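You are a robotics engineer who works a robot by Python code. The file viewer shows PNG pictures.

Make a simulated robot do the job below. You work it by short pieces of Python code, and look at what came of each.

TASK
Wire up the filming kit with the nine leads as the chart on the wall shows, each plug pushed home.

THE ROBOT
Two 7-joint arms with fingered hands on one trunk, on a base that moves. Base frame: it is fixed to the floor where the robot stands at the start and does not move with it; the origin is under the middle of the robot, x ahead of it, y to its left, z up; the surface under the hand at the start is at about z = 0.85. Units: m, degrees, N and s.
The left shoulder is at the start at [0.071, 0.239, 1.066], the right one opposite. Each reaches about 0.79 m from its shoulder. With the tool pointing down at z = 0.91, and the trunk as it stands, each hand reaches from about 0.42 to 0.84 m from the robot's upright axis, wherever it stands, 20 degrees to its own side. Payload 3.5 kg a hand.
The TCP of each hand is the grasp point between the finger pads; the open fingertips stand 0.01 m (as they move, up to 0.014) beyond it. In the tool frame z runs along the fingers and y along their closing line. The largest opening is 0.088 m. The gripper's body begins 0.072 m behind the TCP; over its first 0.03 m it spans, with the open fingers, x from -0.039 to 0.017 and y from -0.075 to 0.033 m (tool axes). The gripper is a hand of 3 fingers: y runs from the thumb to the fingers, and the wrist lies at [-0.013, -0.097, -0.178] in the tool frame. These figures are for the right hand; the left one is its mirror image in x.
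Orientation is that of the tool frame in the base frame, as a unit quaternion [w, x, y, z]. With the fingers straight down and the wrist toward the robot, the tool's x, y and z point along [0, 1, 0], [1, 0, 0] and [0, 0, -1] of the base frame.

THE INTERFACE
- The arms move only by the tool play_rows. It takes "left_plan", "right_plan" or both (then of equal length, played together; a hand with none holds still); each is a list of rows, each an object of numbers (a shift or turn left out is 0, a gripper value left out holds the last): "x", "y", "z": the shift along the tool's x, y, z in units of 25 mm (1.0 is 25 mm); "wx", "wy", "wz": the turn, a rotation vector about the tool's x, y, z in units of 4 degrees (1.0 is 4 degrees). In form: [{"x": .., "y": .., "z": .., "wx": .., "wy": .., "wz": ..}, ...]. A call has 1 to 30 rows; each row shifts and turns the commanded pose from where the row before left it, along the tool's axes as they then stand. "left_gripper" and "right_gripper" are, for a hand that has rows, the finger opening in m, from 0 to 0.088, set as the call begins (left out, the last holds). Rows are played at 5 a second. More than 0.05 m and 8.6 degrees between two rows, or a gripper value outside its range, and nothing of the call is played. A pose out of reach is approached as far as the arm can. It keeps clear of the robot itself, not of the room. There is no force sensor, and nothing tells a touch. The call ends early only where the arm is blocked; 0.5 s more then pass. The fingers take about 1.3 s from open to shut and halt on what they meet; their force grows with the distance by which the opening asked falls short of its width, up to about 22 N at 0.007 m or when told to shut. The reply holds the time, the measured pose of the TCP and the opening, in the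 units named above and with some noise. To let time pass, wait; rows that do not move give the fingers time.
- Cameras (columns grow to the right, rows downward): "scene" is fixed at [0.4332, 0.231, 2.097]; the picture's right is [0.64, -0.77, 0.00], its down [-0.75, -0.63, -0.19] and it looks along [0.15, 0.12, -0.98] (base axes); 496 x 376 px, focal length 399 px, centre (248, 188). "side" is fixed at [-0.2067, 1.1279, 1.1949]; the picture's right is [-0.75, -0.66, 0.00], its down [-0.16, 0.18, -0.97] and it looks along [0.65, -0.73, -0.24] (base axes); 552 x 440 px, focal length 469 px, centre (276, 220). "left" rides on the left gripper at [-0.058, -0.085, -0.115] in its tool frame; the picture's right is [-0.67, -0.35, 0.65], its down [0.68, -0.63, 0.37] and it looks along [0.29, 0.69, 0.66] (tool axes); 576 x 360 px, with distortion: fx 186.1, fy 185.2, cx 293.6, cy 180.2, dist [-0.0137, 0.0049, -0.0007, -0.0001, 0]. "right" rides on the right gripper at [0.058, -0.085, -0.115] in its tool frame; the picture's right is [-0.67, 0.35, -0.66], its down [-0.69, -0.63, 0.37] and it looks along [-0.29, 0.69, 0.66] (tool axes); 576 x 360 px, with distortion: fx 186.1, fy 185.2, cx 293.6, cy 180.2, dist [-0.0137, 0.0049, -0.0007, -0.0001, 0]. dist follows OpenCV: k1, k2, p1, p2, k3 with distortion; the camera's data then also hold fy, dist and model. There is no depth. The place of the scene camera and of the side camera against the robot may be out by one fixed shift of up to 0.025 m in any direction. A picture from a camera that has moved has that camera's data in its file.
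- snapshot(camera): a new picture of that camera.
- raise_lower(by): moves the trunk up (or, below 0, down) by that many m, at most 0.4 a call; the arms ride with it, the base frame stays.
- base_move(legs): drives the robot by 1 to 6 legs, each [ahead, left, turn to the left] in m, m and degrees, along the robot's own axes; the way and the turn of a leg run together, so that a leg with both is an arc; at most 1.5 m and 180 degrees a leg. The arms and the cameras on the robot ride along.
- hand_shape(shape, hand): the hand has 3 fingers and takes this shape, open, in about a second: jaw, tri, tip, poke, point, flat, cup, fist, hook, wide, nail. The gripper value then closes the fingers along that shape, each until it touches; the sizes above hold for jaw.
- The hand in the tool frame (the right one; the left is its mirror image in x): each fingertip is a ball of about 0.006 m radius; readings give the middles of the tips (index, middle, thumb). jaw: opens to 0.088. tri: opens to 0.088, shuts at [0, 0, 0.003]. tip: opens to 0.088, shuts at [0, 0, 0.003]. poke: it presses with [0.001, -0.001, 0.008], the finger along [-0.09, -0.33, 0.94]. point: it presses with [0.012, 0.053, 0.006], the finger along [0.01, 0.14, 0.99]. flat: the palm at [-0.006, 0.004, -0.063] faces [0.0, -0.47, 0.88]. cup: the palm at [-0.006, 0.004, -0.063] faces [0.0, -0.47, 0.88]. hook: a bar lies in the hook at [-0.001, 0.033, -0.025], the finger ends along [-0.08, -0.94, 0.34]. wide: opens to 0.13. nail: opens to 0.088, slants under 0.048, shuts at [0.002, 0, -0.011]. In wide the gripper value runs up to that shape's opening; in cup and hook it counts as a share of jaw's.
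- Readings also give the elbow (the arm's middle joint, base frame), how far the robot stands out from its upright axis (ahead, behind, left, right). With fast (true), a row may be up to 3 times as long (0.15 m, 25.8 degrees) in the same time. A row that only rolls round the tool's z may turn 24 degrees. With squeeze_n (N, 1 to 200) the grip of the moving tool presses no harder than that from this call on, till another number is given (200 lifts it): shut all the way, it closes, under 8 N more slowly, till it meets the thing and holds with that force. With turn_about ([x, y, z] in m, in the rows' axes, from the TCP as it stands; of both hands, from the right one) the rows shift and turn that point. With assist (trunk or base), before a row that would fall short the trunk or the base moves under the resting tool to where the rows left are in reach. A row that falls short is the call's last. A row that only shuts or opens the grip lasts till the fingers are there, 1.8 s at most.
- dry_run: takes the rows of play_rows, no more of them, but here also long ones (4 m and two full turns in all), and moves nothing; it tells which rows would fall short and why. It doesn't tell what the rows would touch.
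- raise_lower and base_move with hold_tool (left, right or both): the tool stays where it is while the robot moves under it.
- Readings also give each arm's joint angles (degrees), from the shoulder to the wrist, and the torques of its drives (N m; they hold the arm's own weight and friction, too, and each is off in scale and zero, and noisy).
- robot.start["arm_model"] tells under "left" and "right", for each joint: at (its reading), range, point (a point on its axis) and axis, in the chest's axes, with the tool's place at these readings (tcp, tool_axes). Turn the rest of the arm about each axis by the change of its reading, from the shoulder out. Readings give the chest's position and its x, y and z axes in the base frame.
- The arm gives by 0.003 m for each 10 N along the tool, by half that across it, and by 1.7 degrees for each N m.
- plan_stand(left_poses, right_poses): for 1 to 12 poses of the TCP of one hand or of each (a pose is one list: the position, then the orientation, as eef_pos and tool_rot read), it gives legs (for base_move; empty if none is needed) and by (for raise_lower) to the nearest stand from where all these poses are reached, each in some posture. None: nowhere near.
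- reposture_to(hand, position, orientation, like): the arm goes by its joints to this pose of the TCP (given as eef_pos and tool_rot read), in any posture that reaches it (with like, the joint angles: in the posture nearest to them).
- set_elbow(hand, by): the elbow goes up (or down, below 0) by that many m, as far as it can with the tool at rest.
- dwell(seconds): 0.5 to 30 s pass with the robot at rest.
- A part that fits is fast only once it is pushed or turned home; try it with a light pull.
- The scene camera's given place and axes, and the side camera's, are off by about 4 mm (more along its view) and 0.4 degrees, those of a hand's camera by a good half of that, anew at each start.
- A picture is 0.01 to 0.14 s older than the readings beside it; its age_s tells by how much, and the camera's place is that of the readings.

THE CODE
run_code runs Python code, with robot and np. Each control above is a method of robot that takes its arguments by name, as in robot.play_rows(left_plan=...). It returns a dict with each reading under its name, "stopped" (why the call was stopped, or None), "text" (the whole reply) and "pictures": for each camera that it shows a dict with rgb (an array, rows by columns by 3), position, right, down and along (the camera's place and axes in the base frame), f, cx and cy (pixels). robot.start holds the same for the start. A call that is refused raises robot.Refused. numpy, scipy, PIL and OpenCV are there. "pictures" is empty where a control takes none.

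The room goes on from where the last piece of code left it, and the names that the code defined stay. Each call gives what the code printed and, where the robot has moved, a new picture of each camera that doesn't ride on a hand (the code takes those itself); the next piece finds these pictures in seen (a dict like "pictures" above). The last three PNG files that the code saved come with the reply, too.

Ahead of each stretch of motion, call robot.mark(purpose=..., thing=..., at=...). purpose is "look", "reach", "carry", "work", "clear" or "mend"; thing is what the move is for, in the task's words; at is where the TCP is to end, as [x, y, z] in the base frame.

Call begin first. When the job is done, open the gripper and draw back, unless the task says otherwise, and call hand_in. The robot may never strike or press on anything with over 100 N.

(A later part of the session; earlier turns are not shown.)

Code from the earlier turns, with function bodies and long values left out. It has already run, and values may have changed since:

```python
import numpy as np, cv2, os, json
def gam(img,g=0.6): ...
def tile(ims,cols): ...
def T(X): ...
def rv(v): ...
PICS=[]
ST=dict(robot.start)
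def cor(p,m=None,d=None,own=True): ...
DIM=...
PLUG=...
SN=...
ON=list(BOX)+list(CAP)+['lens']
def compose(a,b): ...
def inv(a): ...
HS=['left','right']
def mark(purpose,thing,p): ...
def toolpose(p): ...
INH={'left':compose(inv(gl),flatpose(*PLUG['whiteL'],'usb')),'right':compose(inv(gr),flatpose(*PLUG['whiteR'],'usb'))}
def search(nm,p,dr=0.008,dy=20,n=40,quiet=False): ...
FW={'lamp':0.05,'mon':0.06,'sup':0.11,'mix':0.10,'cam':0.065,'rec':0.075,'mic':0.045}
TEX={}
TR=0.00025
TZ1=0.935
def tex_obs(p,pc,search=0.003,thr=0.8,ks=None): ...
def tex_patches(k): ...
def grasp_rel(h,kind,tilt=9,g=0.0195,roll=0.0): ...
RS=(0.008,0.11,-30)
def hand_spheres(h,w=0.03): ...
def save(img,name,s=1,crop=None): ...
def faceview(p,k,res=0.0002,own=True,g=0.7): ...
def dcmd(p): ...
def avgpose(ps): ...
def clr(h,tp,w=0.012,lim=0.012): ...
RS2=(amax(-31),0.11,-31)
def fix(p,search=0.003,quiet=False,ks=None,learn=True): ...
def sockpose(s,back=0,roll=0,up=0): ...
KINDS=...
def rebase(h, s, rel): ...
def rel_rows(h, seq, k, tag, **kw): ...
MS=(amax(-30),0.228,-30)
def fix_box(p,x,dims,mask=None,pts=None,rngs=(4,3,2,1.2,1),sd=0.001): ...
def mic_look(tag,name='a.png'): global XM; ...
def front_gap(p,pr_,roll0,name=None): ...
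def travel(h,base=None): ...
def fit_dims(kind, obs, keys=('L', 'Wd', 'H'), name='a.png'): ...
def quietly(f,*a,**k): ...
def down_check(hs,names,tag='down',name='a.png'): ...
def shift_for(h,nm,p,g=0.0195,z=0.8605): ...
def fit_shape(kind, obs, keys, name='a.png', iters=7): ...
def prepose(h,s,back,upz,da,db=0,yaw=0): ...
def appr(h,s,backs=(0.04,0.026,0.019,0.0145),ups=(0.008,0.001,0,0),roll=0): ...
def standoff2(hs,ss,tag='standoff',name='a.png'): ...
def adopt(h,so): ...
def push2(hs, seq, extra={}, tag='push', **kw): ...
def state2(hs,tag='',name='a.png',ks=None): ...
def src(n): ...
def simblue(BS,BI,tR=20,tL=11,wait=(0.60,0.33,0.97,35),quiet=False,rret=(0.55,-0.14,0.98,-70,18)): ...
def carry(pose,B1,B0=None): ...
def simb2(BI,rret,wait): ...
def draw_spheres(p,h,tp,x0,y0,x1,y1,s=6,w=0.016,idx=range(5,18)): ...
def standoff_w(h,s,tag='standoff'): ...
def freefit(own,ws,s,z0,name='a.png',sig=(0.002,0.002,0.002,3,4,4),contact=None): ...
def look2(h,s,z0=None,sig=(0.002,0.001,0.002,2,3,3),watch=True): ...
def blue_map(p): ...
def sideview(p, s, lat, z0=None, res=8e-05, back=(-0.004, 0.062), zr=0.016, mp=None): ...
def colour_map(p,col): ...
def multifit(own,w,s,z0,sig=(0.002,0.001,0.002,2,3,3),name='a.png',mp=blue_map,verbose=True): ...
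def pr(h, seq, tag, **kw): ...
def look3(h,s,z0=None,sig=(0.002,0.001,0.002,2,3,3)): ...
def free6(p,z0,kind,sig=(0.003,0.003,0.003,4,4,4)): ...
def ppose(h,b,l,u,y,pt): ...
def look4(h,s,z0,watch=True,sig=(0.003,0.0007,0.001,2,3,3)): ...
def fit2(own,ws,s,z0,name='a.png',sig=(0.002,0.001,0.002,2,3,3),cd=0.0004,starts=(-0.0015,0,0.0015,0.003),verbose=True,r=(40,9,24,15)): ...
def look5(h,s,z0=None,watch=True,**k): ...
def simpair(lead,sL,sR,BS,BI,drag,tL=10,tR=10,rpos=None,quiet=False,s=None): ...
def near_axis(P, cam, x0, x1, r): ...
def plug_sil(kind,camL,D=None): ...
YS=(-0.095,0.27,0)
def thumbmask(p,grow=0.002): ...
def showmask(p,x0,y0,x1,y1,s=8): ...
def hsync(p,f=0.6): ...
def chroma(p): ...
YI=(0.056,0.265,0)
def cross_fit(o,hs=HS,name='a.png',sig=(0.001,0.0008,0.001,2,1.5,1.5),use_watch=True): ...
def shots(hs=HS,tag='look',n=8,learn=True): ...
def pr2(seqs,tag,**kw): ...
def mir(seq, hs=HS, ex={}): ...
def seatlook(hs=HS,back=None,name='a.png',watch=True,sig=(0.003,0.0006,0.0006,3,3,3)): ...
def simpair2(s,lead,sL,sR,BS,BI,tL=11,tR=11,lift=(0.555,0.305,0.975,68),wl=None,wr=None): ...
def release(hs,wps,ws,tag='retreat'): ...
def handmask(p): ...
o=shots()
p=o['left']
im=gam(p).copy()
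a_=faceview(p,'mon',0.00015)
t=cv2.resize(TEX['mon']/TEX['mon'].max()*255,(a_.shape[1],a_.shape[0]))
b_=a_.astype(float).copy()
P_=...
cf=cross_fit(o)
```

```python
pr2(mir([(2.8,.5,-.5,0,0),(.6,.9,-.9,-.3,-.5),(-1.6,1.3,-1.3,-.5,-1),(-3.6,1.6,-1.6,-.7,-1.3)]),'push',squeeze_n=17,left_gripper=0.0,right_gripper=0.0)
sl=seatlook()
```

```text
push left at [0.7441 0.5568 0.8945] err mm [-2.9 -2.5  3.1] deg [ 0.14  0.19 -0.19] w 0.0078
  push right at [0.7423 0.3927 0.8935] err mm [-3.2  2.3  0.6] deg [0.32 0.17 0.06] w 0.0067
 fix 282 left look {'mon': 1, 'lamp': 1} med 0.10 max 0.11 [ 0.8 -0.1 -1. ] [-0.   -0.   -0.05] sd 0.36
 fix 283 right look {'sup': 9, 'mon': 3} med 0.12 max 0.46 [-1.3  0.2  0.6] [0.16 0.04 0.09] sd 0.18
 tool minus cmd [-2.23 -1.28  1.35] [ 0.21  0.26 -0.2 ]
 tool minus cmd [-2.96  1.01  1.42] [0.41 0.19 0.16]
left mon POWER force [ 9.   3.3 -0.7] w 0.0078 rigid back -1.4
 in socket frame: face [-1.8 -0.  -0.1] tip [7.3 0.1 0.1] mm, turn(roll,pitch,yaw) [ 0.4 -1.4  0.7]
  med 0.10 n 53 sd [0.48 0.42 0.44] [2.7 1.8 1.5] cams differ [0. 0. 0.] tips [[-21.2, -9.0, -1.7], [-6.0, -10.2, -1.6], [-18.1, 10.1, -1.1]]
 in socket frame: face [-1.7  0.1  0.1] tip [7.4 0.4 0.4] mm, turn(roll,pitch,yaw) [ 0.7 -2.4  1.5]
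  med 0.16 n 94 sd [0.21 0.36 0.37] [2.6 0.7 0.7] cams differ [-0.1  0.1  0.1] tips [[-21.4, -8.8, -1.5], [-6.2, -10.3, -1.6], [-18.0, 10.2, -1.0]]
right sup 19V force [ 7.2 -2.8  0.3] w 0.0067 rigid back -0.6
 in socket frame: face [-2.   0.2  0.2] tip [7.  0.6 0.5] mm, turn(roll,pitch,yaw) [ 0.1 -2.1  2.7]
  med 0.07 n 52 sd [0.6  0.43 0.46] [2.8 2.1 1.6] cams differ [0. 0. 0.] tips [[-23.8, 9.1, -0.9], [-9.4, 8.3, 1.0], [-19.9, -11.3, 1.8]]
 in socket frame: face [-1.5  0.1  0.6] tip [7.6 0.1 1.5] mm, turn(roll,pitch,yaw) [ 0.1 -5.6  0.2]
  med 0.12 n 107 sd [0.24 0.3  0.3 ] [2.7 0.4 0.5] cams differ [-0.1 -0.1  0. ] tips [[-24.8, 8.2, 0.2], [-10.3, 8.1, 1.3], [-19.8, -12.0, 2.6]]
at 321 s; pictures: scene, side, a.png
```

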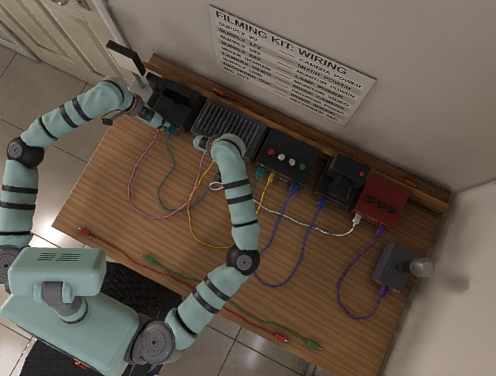

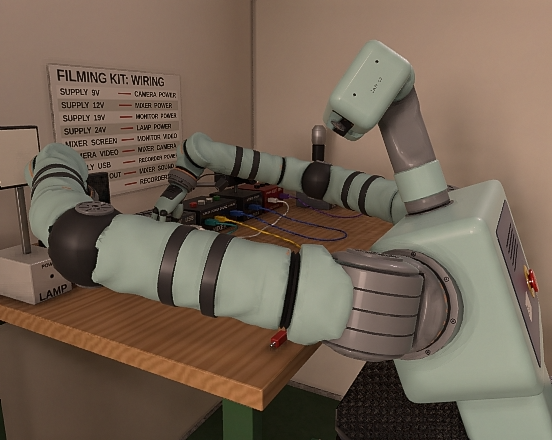

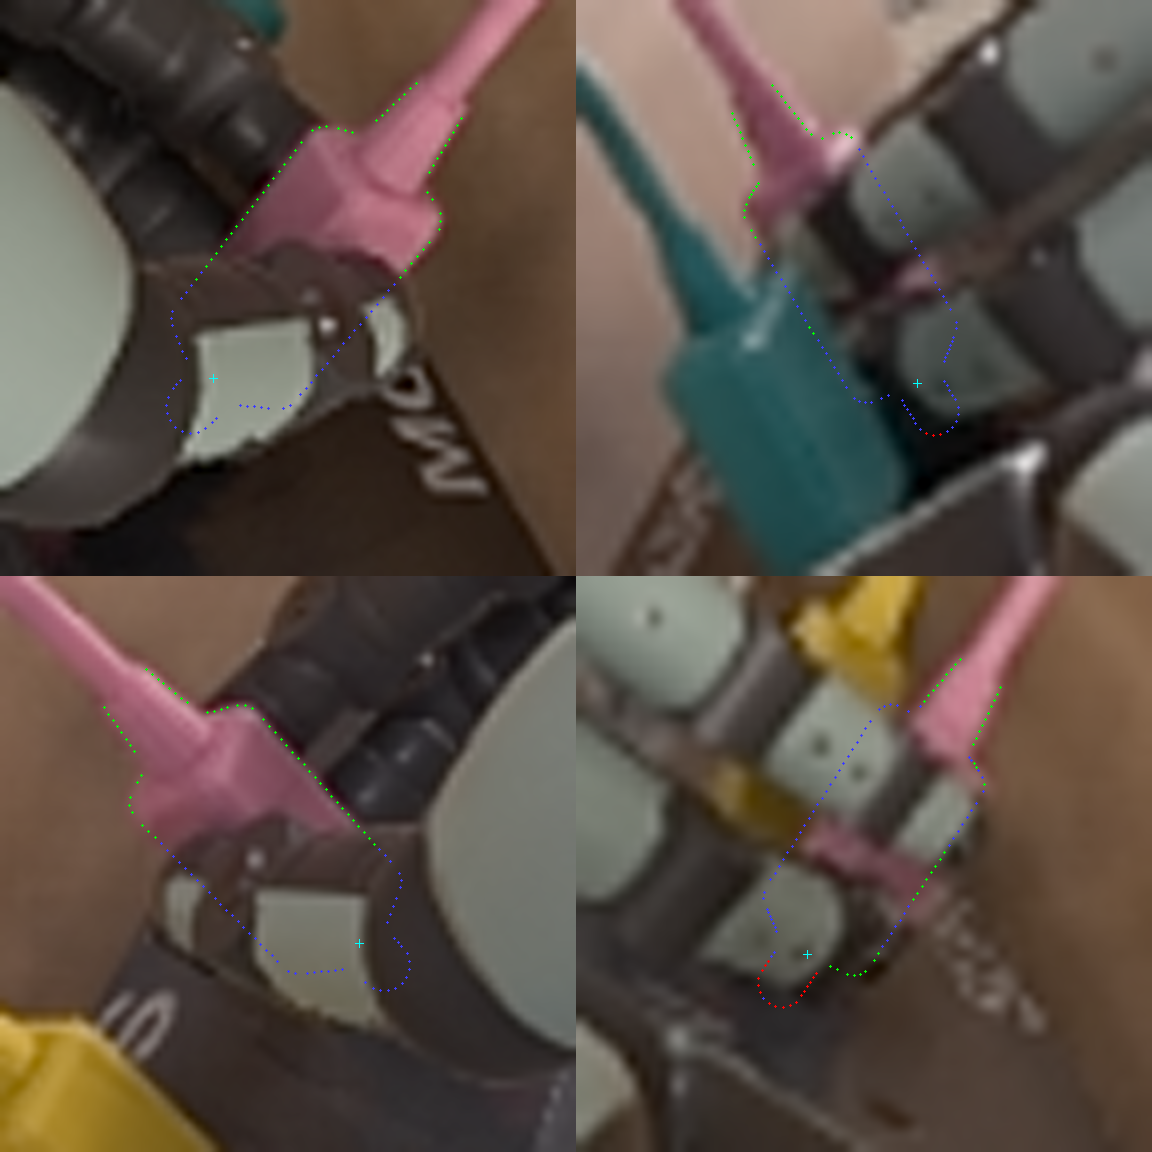

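```python
pr2(mir([(-5.3,1.8,-1.7,-.8,-1.7),(-6.7,2.0,-1.8,-.9,-2),(-7.6,2.0,-1.8,-.9,-2)]),'home')
sl=seatlook()
```

```text
home left at [0.7471 0.5588 0.895 ] err mm [-3.9 -1.   4.1] deg [-0.17  0.01 -0.25] w 0.0083
  home right at [0.7436 0.3925 0.8948] err mm [-5.9  2.6  2.3] deg [-0.06  0.21  0.42] w 0.0073
 fix 284 left look {'lamp': 1} med 0.01 max 0.01 [ 1.   1.5 -1.2] [0.01 0.   0.01] sd 0.75
 fix 285 right look {'sup': 9, 'mon': 2} med 0.08 max 0.41 [-1.   0.6  0.8] [0.07 0.04 0.09] sd 0.18
 tool minus cmd [-3.24 -0.4   2.15] [-0.12 -0.04 -0.36]
 tool minus cmd [-5.03  1.57  2.88] [0.16 0.12 0.39]
left mon POWER force [10.   3.4 -1.8] w 0.0083 rigid back -4.4
 in socket frame: face [ 0.3  0.3 -0.2] tip [ 9.4 -0.2  0. ] mm, turn(roll,pitch,yaw) [ 0.4 -1.1 -3.4]
  med 0.10 n 55 sd [0.52 0.42 0.44] [2.6 1.8 1.5] cams differ [0. 0. 0.] tips [[-22.3, -9.8, -2.3], [-5.7, -9.8, -1.2], [-17.9, 9.9, -0.9]]
 in socket frame: face [0.  0.8 0.4] tip [9.1 0.4 0.6] mm, turn(roll,pitch,yaw) [ 0.4 -1.6 -2.9]
  med 0.15 n 95 sd [0.24 0.34 0.35] [2.5 0.7 0.6] cams differ [-0.4  0.2  0.1] tips [[-22.1, -10.1, -2.7], [-5.5, -10.2, -1.6], [-17.5, 9.5, -1.3]]
right sup 19V force [11.2 -3.3  0.6] w 0.0073 rigid back -2.6
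 in socket frame: face [-0.9  0.3  0.4] tip [8.2 0.5 0.3] mm, turn(roll,pitch,yaw) [0.1 0.8 1.2]
  med 0.10 n 52 sd [0.65 0.43 0.45] [2.8 2.1 1.7] cams differ [0. 0. 0.] tips [[-21.9, 8.2, -2.5], [-8.6, 8.9, 0.6], [-19.1, -11.3, 1.4]]
 in socket frame: face [-0.4 -0.3  1.3] tip [ 8.6 -0.6  1.8] mm, turn(roll,pitch,yaw) [ 0.5 -3.3 -2. ]
  med 0.18 n 105 sd [0.26 0.32 0.31] [2.7 0.5 0.6] cams differ [-0.2 -0.2  0.2] tips [[-23.0, 7.5, -1.8], [-9.5, 9.0, 0.4], [-18.7, -11.7, 2.0]]
at 322 s; pictures: scene, side, a.png
```

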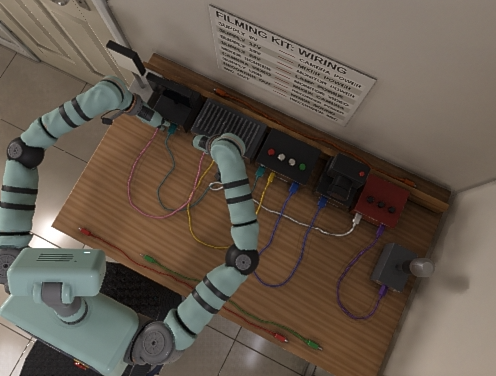

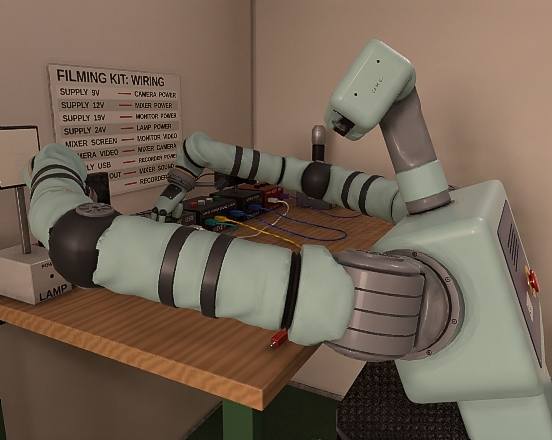

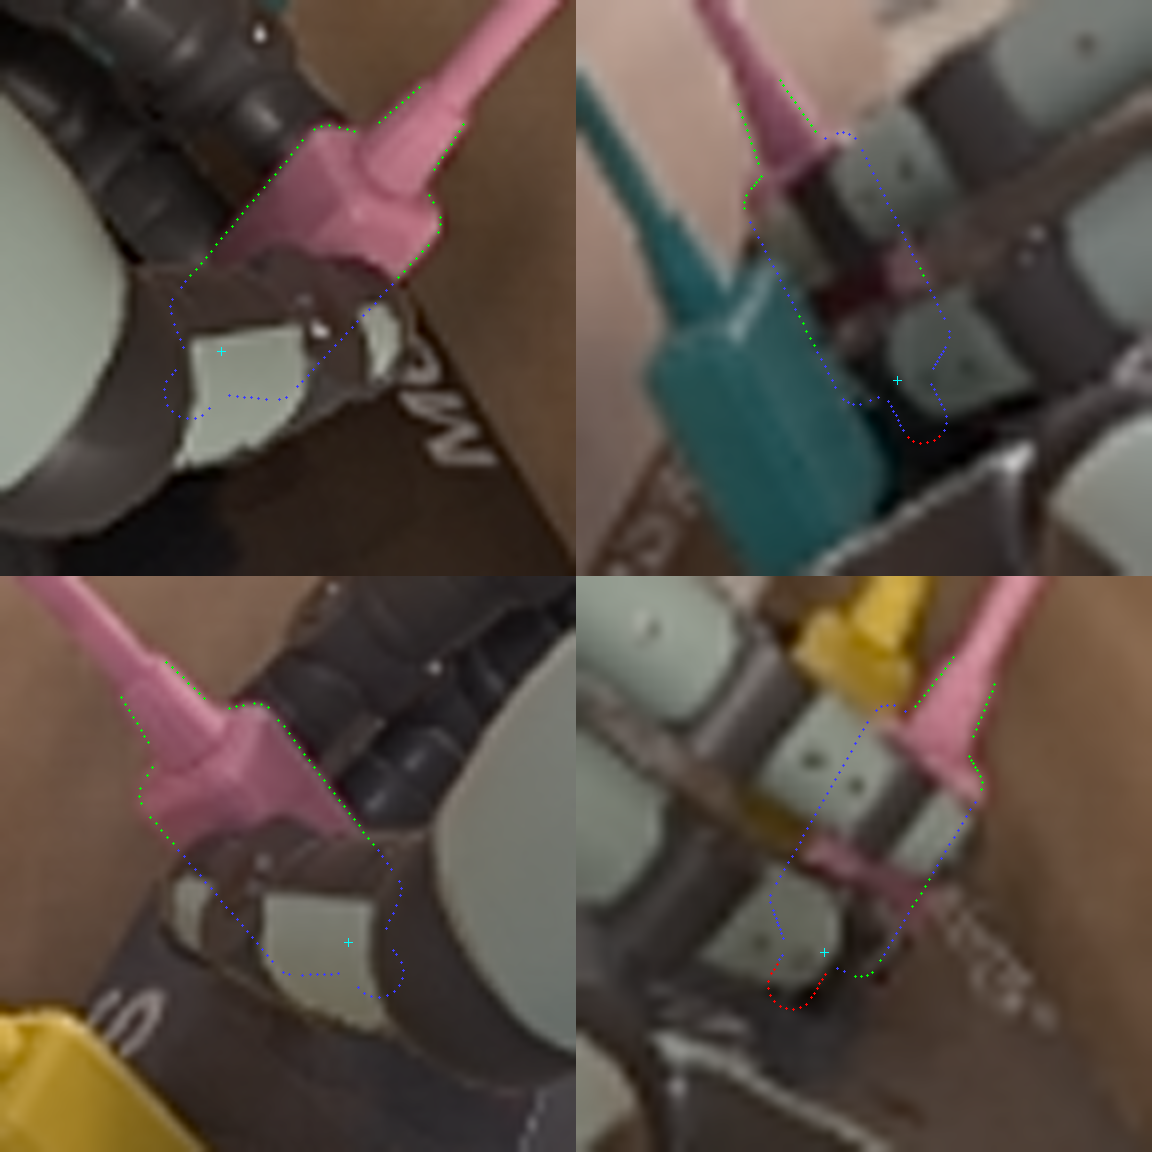

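```python
mark('work','light pull on the pink plugs',ppose('left',0.5,0,0,0,0)[0])
pr2({'left':[(-5,1.2,-1.2,-.5,-1.4),(-2.6,0.5,-0.6,-.2,-.8)],'right':[(-4.6,-1.2,-1.2,.5,-1.4),(-2.0,-0.5,-0.6,.2,-.8)]},'ease')
pr2({'left':[(-2.6,0.5,-0.6,-.2,-.8),(-1.0,0.3,-0.4,0,-.6),(0.5,0.3,-0.4,0,-.6)],'right':[(-2.0,-0.5,-0.6,.2,-.8),(-0.4,-0.3,-0.4,0,-.6),(1.0,-0.3,-0.4,0,-.6)]},'pull',squeeze_n=2,left_gripper=0.0,right_gripper=0.0)
sl=seatlook(back=0.0003)
```

```text
ease left at [0.7464 0.558  0.8948] err mm [ 0.3 -0.1  2.2] deg [ 0.22 -0.09 -0.11] w 0.0083
  ease right at [0.7436 0.3929 0.8942] err mm [-0.3  1.3  0.1] deg [-0.29 -0.02  0.14] w 0.0074
  pull left at [0.7439 0.5567 0.8937] err mm [ 0.9 -1.2  0.9] deg [ 0.2  -0.29 -0.19] w 0.008
  pull right at [0.7425 0.3939 0.8952] err mm [1.6 2.  0.8] deg [-0.15 -0.36  0.01] w 0.0075
 fix 286 left look {'mon': 1, 'lamp': 1} med 0.19 max 0.25 [ 0.4  0.6 -1.1] [ 0.02  0.01 -0.06] sd 0.40
 fix 287 right look {'sup': 9, 'mon': 3} med 0.10 max 0.36 [-0.4 -1.2 -0.3] [0.06 0.03 0.09] sd 0.18
 tool minus cmd [1.51 0.19 0.04] [ 0.28 -0.21 -0.28]
 tool minus cmd [0.66 0.25 1.  ] [-0.09 -0.36  0.09]
left mon POWER force [-2.1  1.5 -0.6] w 0.008 rigid back -1.0
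 in socket frame: face [ 0.2  0.2 -0.1] tip [ 9.3 -0.2  0.2] mm, turn(roll,pitch,yaw) [ 0.8 -1.8 -2.2]
  med 0.10 n 52 sd [0.54 0.42 0.45] [2.6 1.9 1.5] cams differ [0. 0. 0.] tips [[-23.5, -10.0, -2.3], [-8.9, -10.4, -1.0], [-18.0, 11.6, -1.6]]
 in socket frame: face [-0.  -0.1 -0.6] tip [ 9.1 -0.7 -0.6] mm, turn(roll,pitch,yaw) [ 1.1 -0.1 -3.5]
  med 0.16 n 90 sd [0.23 0.33 0.33] [2.6 0.6 0.6] cams differ [-0.  -0.1 -0.2] tips [[-23.0, -10.3, -2.5], [-8.4, -10.3, -0.8], [-18.0, 11.5, -1.8]]
right sup 19V force [-1.8 -1.3  0.1] w 0.0075 rigid back 0.3
 in socket frame: face [-0.9  0.4  0.5] tip [8.2 0.6 0.4] mm, turn(roll,pitch,yaw) [-0.3  0.3  1.4]
  med 0.10 n 50 sd [0.65 0.43 0.46] [2.7 2.1 1.6] cams differ [0. 0. 0.] tips [[-26.0, 9.3, -2.5], [-11.1, 9.5, 1.7], [-19.6, -12.3, 0.4]]
 in socket frame: face [-0.3  0.9  0. ] tip [8.8 1.1 0.1] mm, turn(roll,pitch,yaw) [-0.1 -0.7  0.9]
  med 0.15 n 104 sd [0.26 0.31 0.3 ] [2.6 0.5 0.5] cams differ [ 0.1  0.1 -0.3] tips [[-26.7, 8.5, -1.6], [-11.7, 8.9, 2.3], [-20.1, -13.0, 1.3]]
at 324 s; pictures: scene, side, a.png
```

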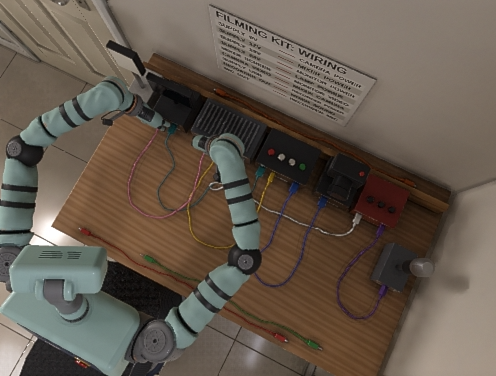

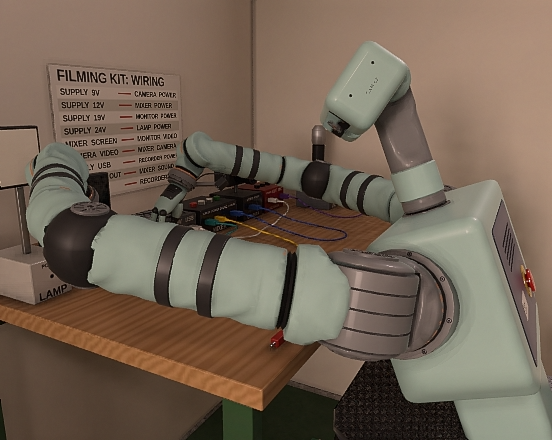

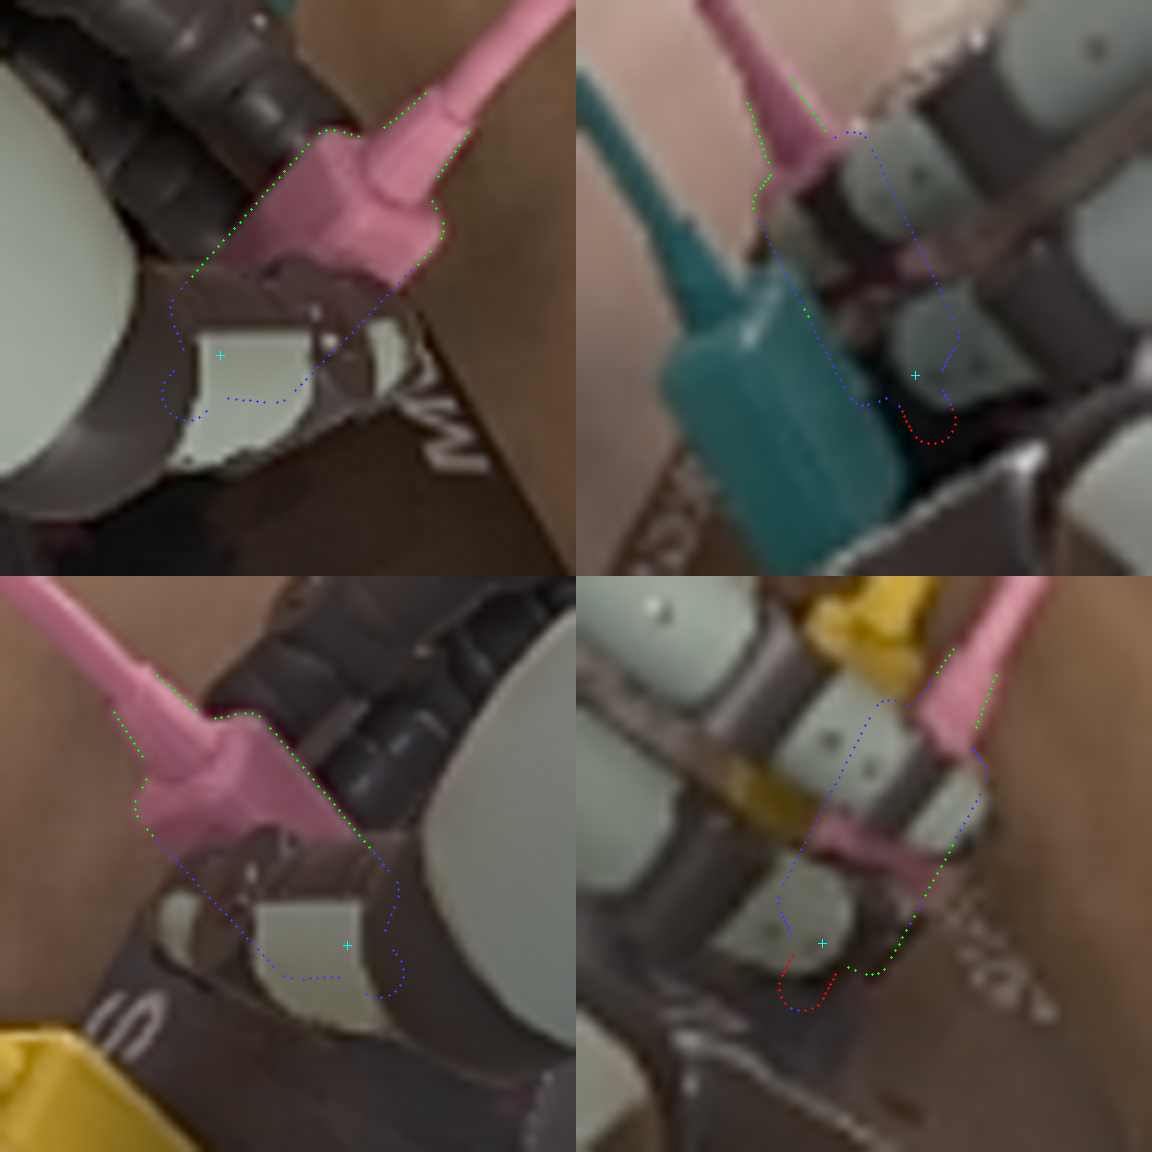

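```python
print(ON, SN)
src('clear_mat'); src('gripR')
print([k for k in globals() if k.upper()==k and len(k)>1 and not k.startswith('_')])
```

```text
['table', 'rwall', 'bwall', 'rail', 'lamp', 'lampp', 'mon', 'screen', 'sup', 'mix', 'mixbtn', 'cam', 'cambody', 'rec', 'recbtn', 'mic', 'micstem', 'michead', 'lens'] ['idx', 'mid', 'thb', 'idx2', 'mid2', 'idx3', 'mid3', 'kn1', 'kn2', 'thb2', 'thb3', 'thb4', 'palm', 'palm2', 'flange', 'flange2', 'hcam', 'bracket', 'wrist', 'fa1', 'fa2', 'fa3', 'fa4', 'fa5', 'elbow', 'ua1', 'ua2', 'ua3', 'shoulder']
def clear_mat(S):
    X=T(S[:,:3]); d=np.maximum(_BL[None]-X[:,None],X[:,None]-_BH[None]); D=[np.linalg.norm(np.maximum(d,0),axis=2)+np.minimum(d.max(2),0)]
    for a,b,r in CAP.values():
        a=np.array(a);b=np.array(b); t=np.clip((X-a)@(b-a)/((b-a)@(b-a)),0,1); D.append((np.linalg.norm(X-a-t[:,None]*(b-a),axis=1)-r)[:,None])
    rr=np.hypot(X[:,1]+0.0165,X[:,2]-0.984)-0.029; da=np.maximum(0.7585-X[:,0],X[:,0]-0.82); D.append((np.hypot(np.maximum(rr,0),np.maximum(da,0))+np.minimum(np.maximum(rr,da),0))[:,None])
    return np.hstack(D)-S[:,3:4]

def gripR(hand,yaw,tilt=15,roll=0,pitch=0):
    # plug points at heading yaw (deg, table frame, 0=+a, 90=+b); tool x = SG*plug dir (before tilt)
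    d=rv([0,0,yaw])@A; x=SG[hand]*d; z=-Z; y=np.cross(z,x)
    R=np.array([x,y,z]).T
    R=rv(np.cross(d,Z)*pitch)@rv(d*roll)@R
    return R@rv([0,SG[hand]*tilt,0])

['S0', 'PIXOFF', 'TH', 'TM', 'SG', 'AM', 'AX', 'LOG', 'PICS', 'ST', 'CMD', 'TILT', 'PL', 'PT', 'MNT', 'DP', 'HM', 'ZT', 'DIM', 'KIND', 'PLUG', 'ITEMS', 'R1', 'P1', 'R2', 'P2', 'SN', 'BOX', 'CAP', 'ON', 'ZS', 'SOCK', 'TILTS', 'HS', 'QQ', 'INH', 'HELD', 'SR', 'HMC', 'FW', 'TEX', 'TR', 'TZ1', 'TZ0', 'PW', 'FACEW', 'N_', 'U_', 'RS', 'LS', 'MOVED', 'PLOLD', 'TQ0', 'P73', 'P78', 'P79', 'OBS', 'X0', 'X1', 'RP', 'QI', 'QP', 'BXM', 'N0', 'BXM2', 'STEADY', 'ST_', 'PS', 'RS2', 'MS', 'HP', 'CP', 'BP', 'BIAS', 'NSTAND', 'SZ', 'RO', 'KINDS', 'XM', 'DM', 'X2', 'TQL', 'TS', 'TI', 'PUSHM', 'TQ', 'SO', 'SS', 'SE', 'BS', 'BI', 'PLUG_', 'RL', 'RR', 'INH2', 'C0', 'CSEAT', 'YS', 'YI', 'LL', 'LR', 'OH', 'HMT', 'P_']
at 324 s; pictures: none, as the robot has not moved
```

```python
def plug_boxes():
    out={}
    for s_,k in KINDS.items():
        if s_ in DONE and s_!='mic OUT':
            p=T(sockpose(s_)[0]); D=DIM[k]; out[s_]=(p+[-D['L'],-D['Wd']/2,-D['H']/2],p+[0,D['Wd']/2,D['H']/2])
    return out
DONE={'sup USB','rec POWER','rec MIC','mic OUT','mon VIDEO','mix SCREEN','cam VIDEO','mix CAMERA','sup 12V','mix POWER','mon POWER','sup 19V'}
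def nbclr(h,tp,w=0.009):
    S=hand_spheres(h,w); X=T(tp[0]+S[:,:3]@tp[1].T); best=(9,)
    for s_,(lo,hi) in plug_boxes().items():
        d=np.maximum(lo-X,X-hi); D=np.linalg.norm(np.maximum(d,0),axis=1)+np.minimum(d.max(1),0)-S[:,3]; i=D.argmin()
        if D[i]<best[0]: best=(D[i],SN[i],s_)
    return (round(best[0]*1000,1),)+best[1:]
for h,s_,k in(('left','rec OUT','mini'),('right','cam POWER','dc')):
    for tilt in(11,14):
        for roll in(-20,-10,0,10,20,30):
            for pt in(0,-4):
                p,R=sockpose(s_,-0.002,roll); tp=compose((p,R@rv([0,pt,0])),inv(grasp_rel(h,k,tilt,g=0.0205)))
                print(h,s_,'tilt',tilt,'roll',roll,'pitch',pt,[c for c in clr(h,tp,0.009,0.008) if c[1] not in('rec','cam') or c[2]<1],nbclr(h,tp))
```

```text
('thb3', 'recbtn', -3.2)] (np.float64(10.4), 'idx2', 'rec MIC')
left rec OUT tilt 14 roll 10 pitch 0 [('idx', 'rec', -23.1), ('mid', 'rec', -33.1), ('thb', 'rec', -28.8), ('idx2', 'rec', -21.1), ('mid2', 'rec', -25.0), ('idx3', 'rec', -17.0), ('mid3', 'recbtn', -18.7), ('kn2', 'recbtn', 5.3), ('thb2', 'rec', -18.4), ('thb3', 'recbtn', -6.0)] (np.float64(8.3), 'idx2', 'rec MIC')
left rec OUT tilt 14 roll 10 pitch -4 [('idx', 'rec', -22.7), ('mid', 'rec', -31.1), ('thb', 'rec', -28.3), ('idx2', 'rec', -20.0), ('mid2', 'rec', -23.1), ('idx3', 'rec', -14.9), ('mid3', 'recbtn', -16.2), ('kn2', 'recbtn', 6.6), ('thb2', 'rec', -17.2), ('thb3', 'recbtn', -3.1)] (np.float64(7.5), 'idx2', 'rec MIC')
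left rec OUT tilt 14 roll 20 pitch 0 [('idx', 'rec', -23.1), ('mid', 'rec', -35.4), ('thb', 'rec', -28.8), ('idx2', 'rec', -21.1), ('mid2', 'rec', -29.5), ('idx3', 'rec', -16.9), ('mid3', 'rec', -21.3), ('kn2', 'recbtn', -2.0), ('thb2', 'rec', -16.4), ('thb3', 'recbtn', -5.0)] (np.float64(3.2), 'idx3', 'rec MIC')
left rec OUT tilt 14 roll 20 pitch -4 [('idx', 'rec', -22.7), ('mid', 'rec', -33.5), ('thb', 'rec', -28.3), ('idx2', 'rec', -20.0), ('mid2', 'rec', -27.8), ('idx3', 'rec', -14.9), ('mid3', 'rec', -19.7), ('kn2', 'recbtn', -0.7), ('thb2', 'rec', -15.3), ('thb3', 'recbtn', -2.2)] (np.float64(2.2), 'idx3', 'rec MIC')
left rec OUT tilt 14 roll 30 pitch 0 [('idx', 'rec', -23.1), ('mid', 'rec', -36.7), ('thb', 'rec', -28.8), ('idx2', 'rec', -21.1), ('mid2', 'rec', -34.5), ('idx3', 'rec', -16.9), ('mid3', 'rec', -28.7), ('kn1', 'rec', -2.4), ('kn2', 'recbtn', -4.8), ('thb2', 'rec', -15.2), ('thb3', 'recbtn', -3.8), ('palm', 'recbtn', 5.6)] (np.float64(-0.7), 'idx3', 'rec MIC')
left rec OUT tilt 14 roll 30 pitch -4 [('idx', 'rec', -22.7), ('mid', 'rec', -36.0), ('thb', 'rec', -28.3), ('idx2', 'rec', -20.0), ('mid2', 'rec', -32.8), ('idx3', 'rec', -14.8), ('mid3', 'rec', -27.7), ('kn1', 'rec', -1.5), ('kn2', 'recbtn', -3.8), ('thb2', 'rec', -14.2), ('thb3', 'recbtn', -1.2)] (np.float64(-2.6), 'idx3', 'rec MIC')
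right cam POWER tilt 11 roll -20 pitch 0 [('mid2', 'cam', -1.3), ('mid3', 'cam', -7.1), ('thb4', 'lens', -1.6), ('palm', 'lens', -24.3), ('palm2', 'lens', -30.7), ('flange', 'lens', -17.2), ('flange2', 'cambody', 3.8)] (np.float64(-2.3), 'idx2', 'cam VIDEO')
right cam POWER tilt 11 roll -20 pitch -4 [('mid2', 'cam', -0.4), ('mid3', 'cam', -5.2), ('thb4', 'lens', 1.6), ('palm', 'lens', -18.8), ('palm2', 'lens', -24.4), ('flange', 'lens', -16.8)] (np.float64(-2.5), 'idx2', 'cam VIDEO')
right cam POWER tilt 11 roll -10 pitch 0 [('mid2', 'cam', -1.3), ('mid3', 'cam', -7.1), ('kn1', 'lens', 1.6), ('kn2', 'lens', -1.1), ('palm', 'lens', -24.3), ('palm2', 'lens', -28.4), ('flange', 'lens', -3.2), ('flange2', 'cambody', 1.9)] (np.float64(0.1), 'mid2', 'cam VIDEO')
right cam POWER tilt 11 roll -10 pitch -4 [('mid2', 'cam', -0.4), ('mid3', 'cam', -5.2), ('kn1', 'lens', 6.0), ('kn2', 'lens', -1.2), ('palm', 'lens', -18.8), ('palm2', 'lens', -24.4), ('flange', 'lens', -2.9)] (np.float64(-0.0), 'mid2', 'cam VIDEO')
right cam POWER tilt 11 roll 0 pitch 0 [('mid2', 'cam', -1.3), ('mid3', 'cam', -7.1), ('kn1', 'lens', -0.3), ('kn2', 'lens', -8.1), ('palm', 'lens', -24.3), ('palm2', 'lens', -12.3), ('flange', 'cambody', 2.8)] (np.float64(3.7), 'mid2', 'cam VIDEO')
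right cam POWER tilt 11 roll 0 pitch -4 [('mid2', 'cam', -0.4), ('mid3', 'cam', -5.2), ('kn1', 'lens', 4.2), ('kn2', 'lens', -8.2), ('palm', 'lens', -18.8), ('palm2', 'lens', -12.3)] (np.float64(3.4), 'mid2', 'cam VIDEO')
right cam POWER tilt 11 roll 10 pitch 0 [('mid2', 'cam', -1.3), ('mid3', 'cam', -7.1), ('kn1', 'lens', -0.3), ('kn2', 'lens', -10.3), ('palm', 'lens', -13.5), ('palm2', 'lens', 3.6)] (np.float64(7.7), 'mid2', 'cam VIDEO')
right cam POWER tilt 11 roll 10 pitch -4 [('mid2', 'cam', -0.4), ('mid3', 'cam', -5.2), ('kn1', 'lens', 4.2), ('kn2', 'lens', -10.4), ('palm', 'lens', -13.3), ('palm2', 'lens', 3.6)] (np.float64(7.2), 'mid2', 'cam VIDEO')
right cam POWER tilt 11 roll 20 pitch 0 [('mid2', 'cam', -1.3), ('mid3', 'cam', -5.3), ('kn1', 'lens', -0.0), ('kn2', 'lens', -6.5), ('palm', 'lens', 0.2)] (np.float64(11.7), 'mid2', 'cam VIDEO')
right cam POWER tilt 11 roll 20 pitch -4 [('mid2', 'cam', -0.4), ('mid3', 'cam', -4.3), ('kn1', 'lens', 4.5), ('kn2', 'lens', -6.6), ('palm', 'lens', 0.2)] (np.float64(11.1), 'mid2', 'cam VIDEO')
right cam POWER tilt 11 roll 30 pitch 0 [('mid2', 'cam', -1.3), ('mid3', 'cam', -2.7), ('kn1', 'lens', 4.9), ('kn2', 'lens', 1.5), ('thb4', 'rec', -3.9), ('palm2', 'recbtn', 4.4), ('flange', 'recbtn', -5.6), ('flange2', 'recbtn', 3.8)] (np.float64(13.5), 'thb3', 'rec POWER')
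right cam POWER tilt 11 roll 30 pitch -4 [('mid2', 'cam', -0.4), ('mid3', 'cam', -2.1), ('kn2', 'lens', 1.4), ('thb4', 'rec', 0.3), ('palm2', 'recbtn', 8.0), ('flange', 'recbtn', -3.8), ('flange2', 'recbtn', 5.1)] (np.float64(13.5), 'thb3', 'rec POWER')
right cam POWER tilt 14 roll -20 pitch 0 [('mid2', 'cam', -1.8), ('mid3', 'cam', -8.4), ('kn1', 'lens', 7.1), ('thb4', 'lens', -3.4), ('palm', 'lens', -28.3), ('palm2', 'lens', -35.4), ('flange', 'lens', -17.6), ('flange2', 'cambody', -1.6)] (np.float64(-2.3), 'mid2', 'cam VIDEO')
right cam POWER tilt 14 roll -20 pitch -4 [('mid2', 'cam', -0.9), ('mid3', 'cam', -6.5), ('thb4', 'lens', -0.9), ('palm', 'lens', -22.8), ('palm2', 'lens', -29.0), ('flange', 'lens', -17.0), ('flange2', 'cambody', 6.0)] (np.float64(-2.4), 'idx2', 'cam VIDEO')
right cam POWER tilt 14 roll -10 pitch 0 [('mid2', 'cam', -1.8), ('mid3', 'cam', -8.4), ('kn1', 'lens', -1.6), ('kn2', 'lens', -1.0), ('palm', 'lens', -28.3), ('palm2', 'lens', -28.4), ('flange', 'cambody', -9.0), ('flange2', 'cambody', -3.7)] (np.float64(0.3), 'mid2', 'cam VIDEO')
right cam POWER tilt 14 roll -10 pitch -4 [('mid2', 'cam', -0.9), ('mid3', 'cam', -6.5), ('kn1', 'lens', 2.7), ('kn2', 'lens', -1.2), ('palm', 'lens', -22.8), ('palm2', 'lens', -28.4), ('flange', 'lens', -3.0), ('flange2', 'cambody', 4.1)] (np.float64(0.1), 'mid2', 'cam VIDEO')
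right cam POWER tilt 14 roll 0 pitch 0 [('mid2', 'cam', -1.8), ('mid3', 'cam', -8.4), ('kn1', 'lens', -3.5), ('kn2', 'lens', -8.0), ('palm', 'lens', -26.1), ('palm2', 'lens', -12.3), ('flange', 'cambody', -2.3), ('flange2', 'cambody', 7.8)] (np.float64(4.1), 'mid2', 'cam VIDEO')
right cam POWER tilt 14 roll 0 pitch -4 [('mid2', 'cam', -0.9), ('mid3', 'cam', -6.5), ('kn1', 'lens', 1.0), ('kn2', 'lens', -8.3), ('palm', 'lens', -22.8), ('palm2', 'lens', -12.3), ('flange', 'cambody', 4.7)] (np.float64(3.7), 'mid2', 'cam VIDEO')
right cam POWER tilt 14 roll 10 pitch 0 [('mid2', 'cam', -1.8), ('mid3', 'cam', -8.4), ('kn1', 'lens', -3.6), ('kn2', 'lens', -10.2), ('thb3', 'cam', 0.6), ('palm', 'lens', -13.5), ('palm2', 'lens', 3.6)] (np.float64(8.1), 'mid2', 'cam VIDEO')
right cam POWER tilt 14 roll 10 pitch -4 [('mid2', 'cam', -0.9), ('mid3', 'cam', -6.5), ('kn1', 'lens', 1.0), ('kn2', 'lens', -10.5), ('palm', 'lens', -13.5), ('palm2', 'lens', 3.6)] (np.float64(7.7), 'mid2', 'cam VIDEO')
right cam POWER tilt 14 roll 20 pitch 0 [('mid2', 'cam', -1.9), ('mid3', 'cam', -5.5), ('kn1', 'lens', -3.3), ('kn2', 'lens', -6.5), ('thb3', 'rec', 0.0), ('thb4', 'rec', 0.3), ('palm', 'lens', 0.1)] (np.float64(12.2), 'mid2', 'cam VIDEO')
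right cam POWER tilt 14 roll 20 pitch -4 [('mid2', 'cam', -0.9), ('mid3', 'cam', -4.9), ('kn1', 'lens', 1.2), ('kn2', 'lens', -6.7), ('palm', 'lens', 0.2)] (np.float64(11.7), 'mid2', 'cam VIDEO')
right cam POWER tilt 14 roll 30 pitch 0 [('mid2', 'cam', -1.9), ('mid3', 'cam', -2.6), ('kn1', 'lens', 2.8), ('kn2', 'lens', 1.5), ('thb3', 'rec', -0.7), ('thb4', 'rec', -6.9), ('palm2', 'recbtn', 2.4), ('flange', 'recbtn', -6.3), ('flange2', 'recbtn', 2.9)] (np.float64(13.5), 'thb3', 'rec POWER')
right cam POWER tilt 14 roll 30 pitch -4 [('mid2', 'cam', -0.9), ('mid3', 'cam', -2.4), ('kn1', 'lens', 5.8), ('kn2', 'lens', 1.4), ('thb4', 'rec', -2.7), ('palm2', 'recbtn', 5.4), ('flange', 'recbtn', -5.2), ('flange2', 'recbtn', 4.2)] (np.float64(13.5), 'thb3', 'rec POWER')
at 324 s; pictures: none, as the robot has not moved
```

```python
for h,s_,k in(('left','rec OUT','mini'),('right','cam POWER','dc')):
    for tilt in(11,):
        for roll in(-20,-10,0,10,20,30):
            for pt in(0,-4):
                p,R=sockpose(s_,-0.002,roll); tp=compose((p,R@rv([0,pt,0])),grasp_rel(h,k,tilt,g=0.0205))
                nb=nbclr(h,tp)
                print(h,'tilt',tilt,'roll',roll,'pitch',pt,[c for c in clr(h,tp,0.009,0.012) if c[1] not in('rec','cam') or c[2]<1],float(nb[0]),nb[1:])
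```

```text
left tilt 11 roll -20 pitch 0 [('flange', 'lens', -7.0), ('flange2', 'lens', -9.2)] 0.8 ('thb2', 'rec POWER')
left tilt 11 roll -20 pitch -4 [('flange', 'lens', 0.6), ('flange2', 'lens', 0.9)] 0.9 ('thb2', 'rec POWER')
left tilt 11 roll -10 pitch 0 [('flange', 'lens', 7.8), ('flange2', 'lens', 1.8)] 3.9 ('thb2', 'rec POWER')
left tilt 11 roll -10 pitch -4 [('flange2', 'lens', 8.7)] 3.4 ('thb2', 'rec POWER')
left tilt 11 roll 0 pitch 0 [] 2.0 ('idx2', 'rec MIC')
left tilt 11 roll 0 pitch -4 [] 1.4 ('idx2', 'rec MIC')
left tilt 11 roll 10 pitch 0 [] -0.4 ('mid2', 'rec MIC')
left tilt 11 roll 10 pitch -4 [] -0.6 ('mid2', 'rec MIC')
left tilt 11 roll 20 pitch 0 [] -3.7 ('idx3', 'rec MIC')
left tilt 11 roll 20 pitch -4 [] -4.4 ('idx3', 'rec MIC')
left tilt 11 roll 30 pitch 0 [] -8.1 ('mid3', 'rec MIC')
left tilt 11 roll 30 pitch -4 [] -9.0 ('mid3', 'rec MIC')
right tilt 11 roll -20 pitch 0 [('palm', 'lens', 5.1), ('palm2', 'lens', 3.6), ('flange', 'lens', -6.2)] -5.0 ('mid2', 'cam VIDEO')
right tilt 11 roll -20 pitch -4 [('palm', 'lens', 10.4), ('palm2', 'lens', 9.8), ('flange', 'lens', 0.3)] -4.7 ('mid2', 'cam VIDEO')
right tilt 11 roll -10 pitch 0 [('kn2', 'lens', 5.9), ('palm', 'lens', 5.1), ('palm2', 'lens', 3.6), ('flange', 'lens', 3.1)] -3.2 ('idx2', 'cam VIDEO')
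right tilt 11 roll -10 pitch -4 [('kn2', 'lens', 10.0), ('palm', 'lens', 10.4), ('palm2', 'lens', 9.8), ('flange', 'lens', 8.1)] -3.0 ('mid2', 'cam VIDEO')
right tilt 11 roll 0 pitch 0 [('kn2', 'lens', 2.3), ('palm', 'lens', 5.1), ('palm2', 'lens', 4.5)] -0.5 ('idx2', 'cam VIDEO')
right tilt 11 roll 0 pitch -4 [('kn2', 'lens', 6.7), ('palm', 'lens', 10.4), ('palm2', 'lens', 10.6)] -1.5 ('idx2', 'cam VIDEO')
right tilt 11 roll 10 pitch 0 [('kn2', 'lens', 2.0), ('palm', 'lens', 5.5)] 3.4 ('idx2', 'cam VIDEO')
right tilt 11 roll 10 pitch -4 [('kn2', 'lens', 6.3), ('palm', 'lens', 10.8)] 1.8 ('idx2', 'cam VIDEO')
right tilt 11 roll 20 pitch 0 [('kn2', 'lens', 2.1), ('palm', 'lens', 10.5)] 7.6 ('idx2', 'cam VIDEO')
right tilt 11 roll 20 pitch -4 [('kn2', 'lens', 6.5)] 5.7 ('idx2', 'cam VIDEO')
right tilt 11 roll 30 pitch 0 [('kn2', 'lens', 5.0)] 10.8 ('idx', 'cam VIDEO')
right tilt 11 roll 30 pitch -4 [('kn2', 'lens', 8.8)] 9.8 ('idx2', 'cam VIDEO')
at 324 s; pictures: none, as the robot has not moved
```

```python
print(RS,RS2,MS,YS,YI)
print([k for k in ST if 'left' not in k and 'right' not in k])
def tab(st,h): 
    p=np.array(st[h+'_eef_pos']) if h+'_eef_pos' in st else None
    return p
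print([k for k in ST if 'left' in k])
last=None
for p in PICS:
    if p['cam'] in HS and 40<p['id']<150:
        tp=toolpose(p); t=T(tp[0])
        if last is None or p['cam']!=last[0] or np.linalg.norm(t-last[1])>0.02:
            if p['cam']=='right' or t[1]<0: print(p['id'],p['cam'],p['tag'],np.round(t,3),'campos',np.round(T(p['position']),3))
        last=(p['cam'],t)
```

```text
(0.008, 0.11, -30) (np.float64(0.007415578863524452), 0.11, -31) (np.float64(0.008474411167423479), 0.228, -30) (-0.095, 0.27, 0) (0.056, 0.265, 0)
['stopped', 'text', 'clock', 'robot x, y, heading', 'stands out', 'chest position', 'chest axes', 'pictures', 'arm_model', 'stopped in leg 1']
['left_eef_pos', 'left_tool_rot', 'left_width', 'left_shape', 'left_fingertips', 'left_joint angles', 'left_joint torques', 'left_elbow', 'trunk travel left (down, up)', "left joints allow a turn about the tool's z of"]
41 right w16 [0.743 0.282 0.895] campos [0.674 0.189 0.999]
43 right w17 [0.746 0.28  0.895] campos [0.679 0.188 1.001]
45 right w18 [0.746 0.28  0.894] campos [0.676 0.19  0.999]
47 right w19 [0.742 0.284 0.896] campos [0.668 0.2   1.   ]
49 right w20 [0.745 0.283 0.897] campos [0.671 0.197 1.001]
51 right w21 [0.74  0.281 0.895] campos [0.665 0.196 1.   ]
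53 right w22 [0.738 0.281 0.895] campos [0.663 0.195 1.   ]
56 right w24 [0.739 0.28  0.894] campos [0.665 0.194 1.   ]
60 right w25 [0.555 0.328 1.171] campos [0.437 0.383 1.252]
63 right w27 [0.557 0.329 1.171] campos [0.437 0.383 1.25 ]
71 right parked RS [0.542 0.119 1.171] campos [0.44  0.203 1.252]
73 right parked RS [ 0.459 -0.105  1.171] campos [0.383 0.003 1.251]
74 left rec 85 [ 0.652 -0.115  0.897] campos [ 0.57  -0.026  0.995]
75 right parked RS [ 0.459 -0.106  1.17 ] campos [0.383 0.001 1.251]
76 left rec 14 [ 0.722 -0.112  0.898] campos [ 0.642 -0.022  0.995]
79 right parked RS [ 0.457 -0.107  1.171] campos [0.38  0.001 1.251]
80 left rec regrip [ 0.737 -0.108  0.894] campos [ 0.641 -0.018  0.977]
83 right parked RS [ 0.457 -0.107  1.171] campos [0.38  0.001 1.251]
84 left rec pushed [ 0.748 -0.106  0.895] campos [ 0.662 -0.01   0.979]
88 left beside mic [ 0.665 -0.168  0.881] campos [ 0.586 -0.054  0.951]
89 left mic nudged [ 0.665 -0.193  0.883] campos [ 0.586 -0.079  0.95 ]
90 right mic nudged [ 0.458 -0.106  1.17 ] campos [0.382 0.001 1.251]
91 left mic settled [ 0.663 -0.178  0.879] campos [ 0.585 -0.065  0.948]
92 right mic settled [ 0.458 -0.107  1.171] campos [0.382 0.001 1.251]
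95 right purple hover [ 0.53  -0.061  0.879] campos [0.452 0.036 0.971]
97 right purple down [ 0.537 -0.057  0.863] campos [0.457 0.038 0.955]
99 right closed [ 0.537 -0.058  0.863] campos [0.457 0.038 0.955]
100 left at RS2 [ 0.65  -0.026  0.98 ] campos [0.575 0.069 1.078]
101 right at RS2 [ 0.474 -0.141  0.999] campos [ 0.446 -0.008  1.071]
102 left MIC 38 [ 0.699 -0.178  0.893] campos [ 0.622 -0.069  0.972]
106 left MIC pushed [ 0.737 -0.186  0.895] campos [ 0.663 -0.083  0.985]
110 right wait [ 0.47  -0.142  1.001] campos [ 0.442 -0.009  1.073]
111 left MIC released [ 0.743 -0.187  0.893] campos [ 0.664 -0.086  0.981]
112 left at MS [ 0.647 -0.201  0.958] campos [ 0.588 -0.065  1.006]
113 right at MS [ 0.482 -0.006  1.002] campos [0.453 0.126 1.072]
114 left over mic [ 0.635 -0.237  0.944] campos [ 0.576 -0.103  0.992]
115 right OUT 78 [ 0.507 -0.257  0.893] campos [ 0.419 -0.247  1.021]
116 left OUT 35 [ 0.636 -0.238  0.932] campos [ 0.576 -0.103  0.979]
117 right OUT 35 [ 0.545 -0.256  0.894] campos [ 0.459 -0.254  1.023]
118 left OUT 13 [ 0.635 -0.236  0.929] campos [ 0.576 -0.1    0.977]
119 right OUT 13 [ 0.566 -0.258  0.894] campos [ 0.478 -0.259  1.022]
120 left OUT pushed [ 0.635 -0.234  0.928] campos [ 0.575 -0.098  0.974]
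121 right OUT pushed [ 0.583 -0.258  0.894] campos [ 0.495 -0.259  1.022]
122 left OUT pushed [ 0.635 -0.234  0.928] campos [ 0.575 -0.098  0.974]
123 right OUT pushed [ 0.588 -0.257  0.894] campos [ 0.498 -0.259  1.02 ]
124 left OUT pulled [ 0.634 -0.233  0.929] campos [ 0.576 -0.098  0.974]
125 right OUT pulled [ 0.57  -0.254  0.899] campos [ 0.479 -0.256  1.024]
126 left OUT pressed [ 0.629 -0.233  0.928] campos [ 0.573 -0.097  0.973]
127 right OUT pressed [ 0.576 -0.257  0.898] campos [ 0.486 -0.258  1.024]
128 left OUT released [ 0.634 -0.234  0.928] campos [ 0.574 -0.098  0.974]
129 right OUT released [ 0.574 -0.255  0.896] campos [ 0.484 -0.257  1.022]
131 right at TS [0.52  0.281 1.   ] campos [0.414 0.329 1.097]
132 right mixer pushed [0.718 0.156 0.881] campos [0.633 0.219 0.991]
134 right teal hover [0.6   0.048 0.872] campos [0.513 0.12  0.977]
136 right down [0.592 0.028 0.862] campos [0.505 0.1   0.966]
138 right closed [0.592 0.026 0.861] campos [0.504 0.098 0.966]
140 right at TI [0.686 0.216 0.921] campos [0.6   0.152 1.029]
142 right standoff [0.729 0.212 0.894] campos [0.657 0.129 1.002]
144 right fed [0.736 0.212 0.895] campos [0.663 0.129 1.003]
146 right pushed [0.744 0.21  0.894] campos [0.676 0.124 1.002]
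148 right pressed [0.747 0.211 0.895] campos [0.677 0.127 1.003]
at 324 s; pictures: none, as the robot has not moved
```

```python
search('greenL',PICS[268],0.008,8,20); search('greenR',PICS[269],0.006,8,20)
obs=[(PICS[268],list(PLUG['greenL'])),(PICS[270],list(PLUG['greenL'])),(PICS[240],list(PLUG['greenL'])),(PICS[269],list(PLUG['greenR'])),(PICS[271],list(PLUG['greenR']))]
DIM['mini']['tround']=0.002
print(fit_shape('mini',obs,['L','Wd','H','rr','sr','srk','tl','tr']))
print(DIM['mini'])
```

```text
greenL search [ 0.362  0.41  90.   ] -> [ 0.3638  0.4107 89.4312] 0.224
greenL [ 0.3638  0.4107 89.4312] -> [ 0.3638  0.4107 89.3972] med 0.21 128
greenR search [  0.3581  -0.1652 -90.0257] -> [  0.3614  -0.1648 -90.281 ] 0.294
greenR [  0.3614  -0.1648 -90.281 ] -> [  0.3614  -0.1648 -90.2829] med 0.27 126
mini {'L': 28.29, 'Wd': 12.7, 'H': 11.65, 'rr': 1.67, 'sr': 3.35, 'srk': 116.87, 'tl': 14.27, 'tr': 1.67} sd [ 0.17  0.07  0.26  0.18  0.03 14.87  0.14  0.03] med 0.11 dz [-0.1 -0.2 -0.2  0.2  0.2]
[[  0.3636   0.4112  89.4907]
 [  0.3638   0.4114  89.5322]
 [  0.3639   0.4103  89.7371]
 [  0.3612  -0.1638 -90.2794]
 [  0.3612  -0.164  -90.246 ]]
{'L': np.float64(0.028290674382728354), 'Wd': np.float64(0.012698185846038393), 'H': np.float64(0.011647657624959536), 'tl': np.float64(0.014270596033389009), 'tr': np.float64(0.0016658138771406593), 'sr': np.float64(0.003348494446466209), 'rr': np.float64(0.001668355094642808), 'srk': np.float64(0.11686510620654696), 'tround': 0.002}
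at 324 s; pictures: a.png
```

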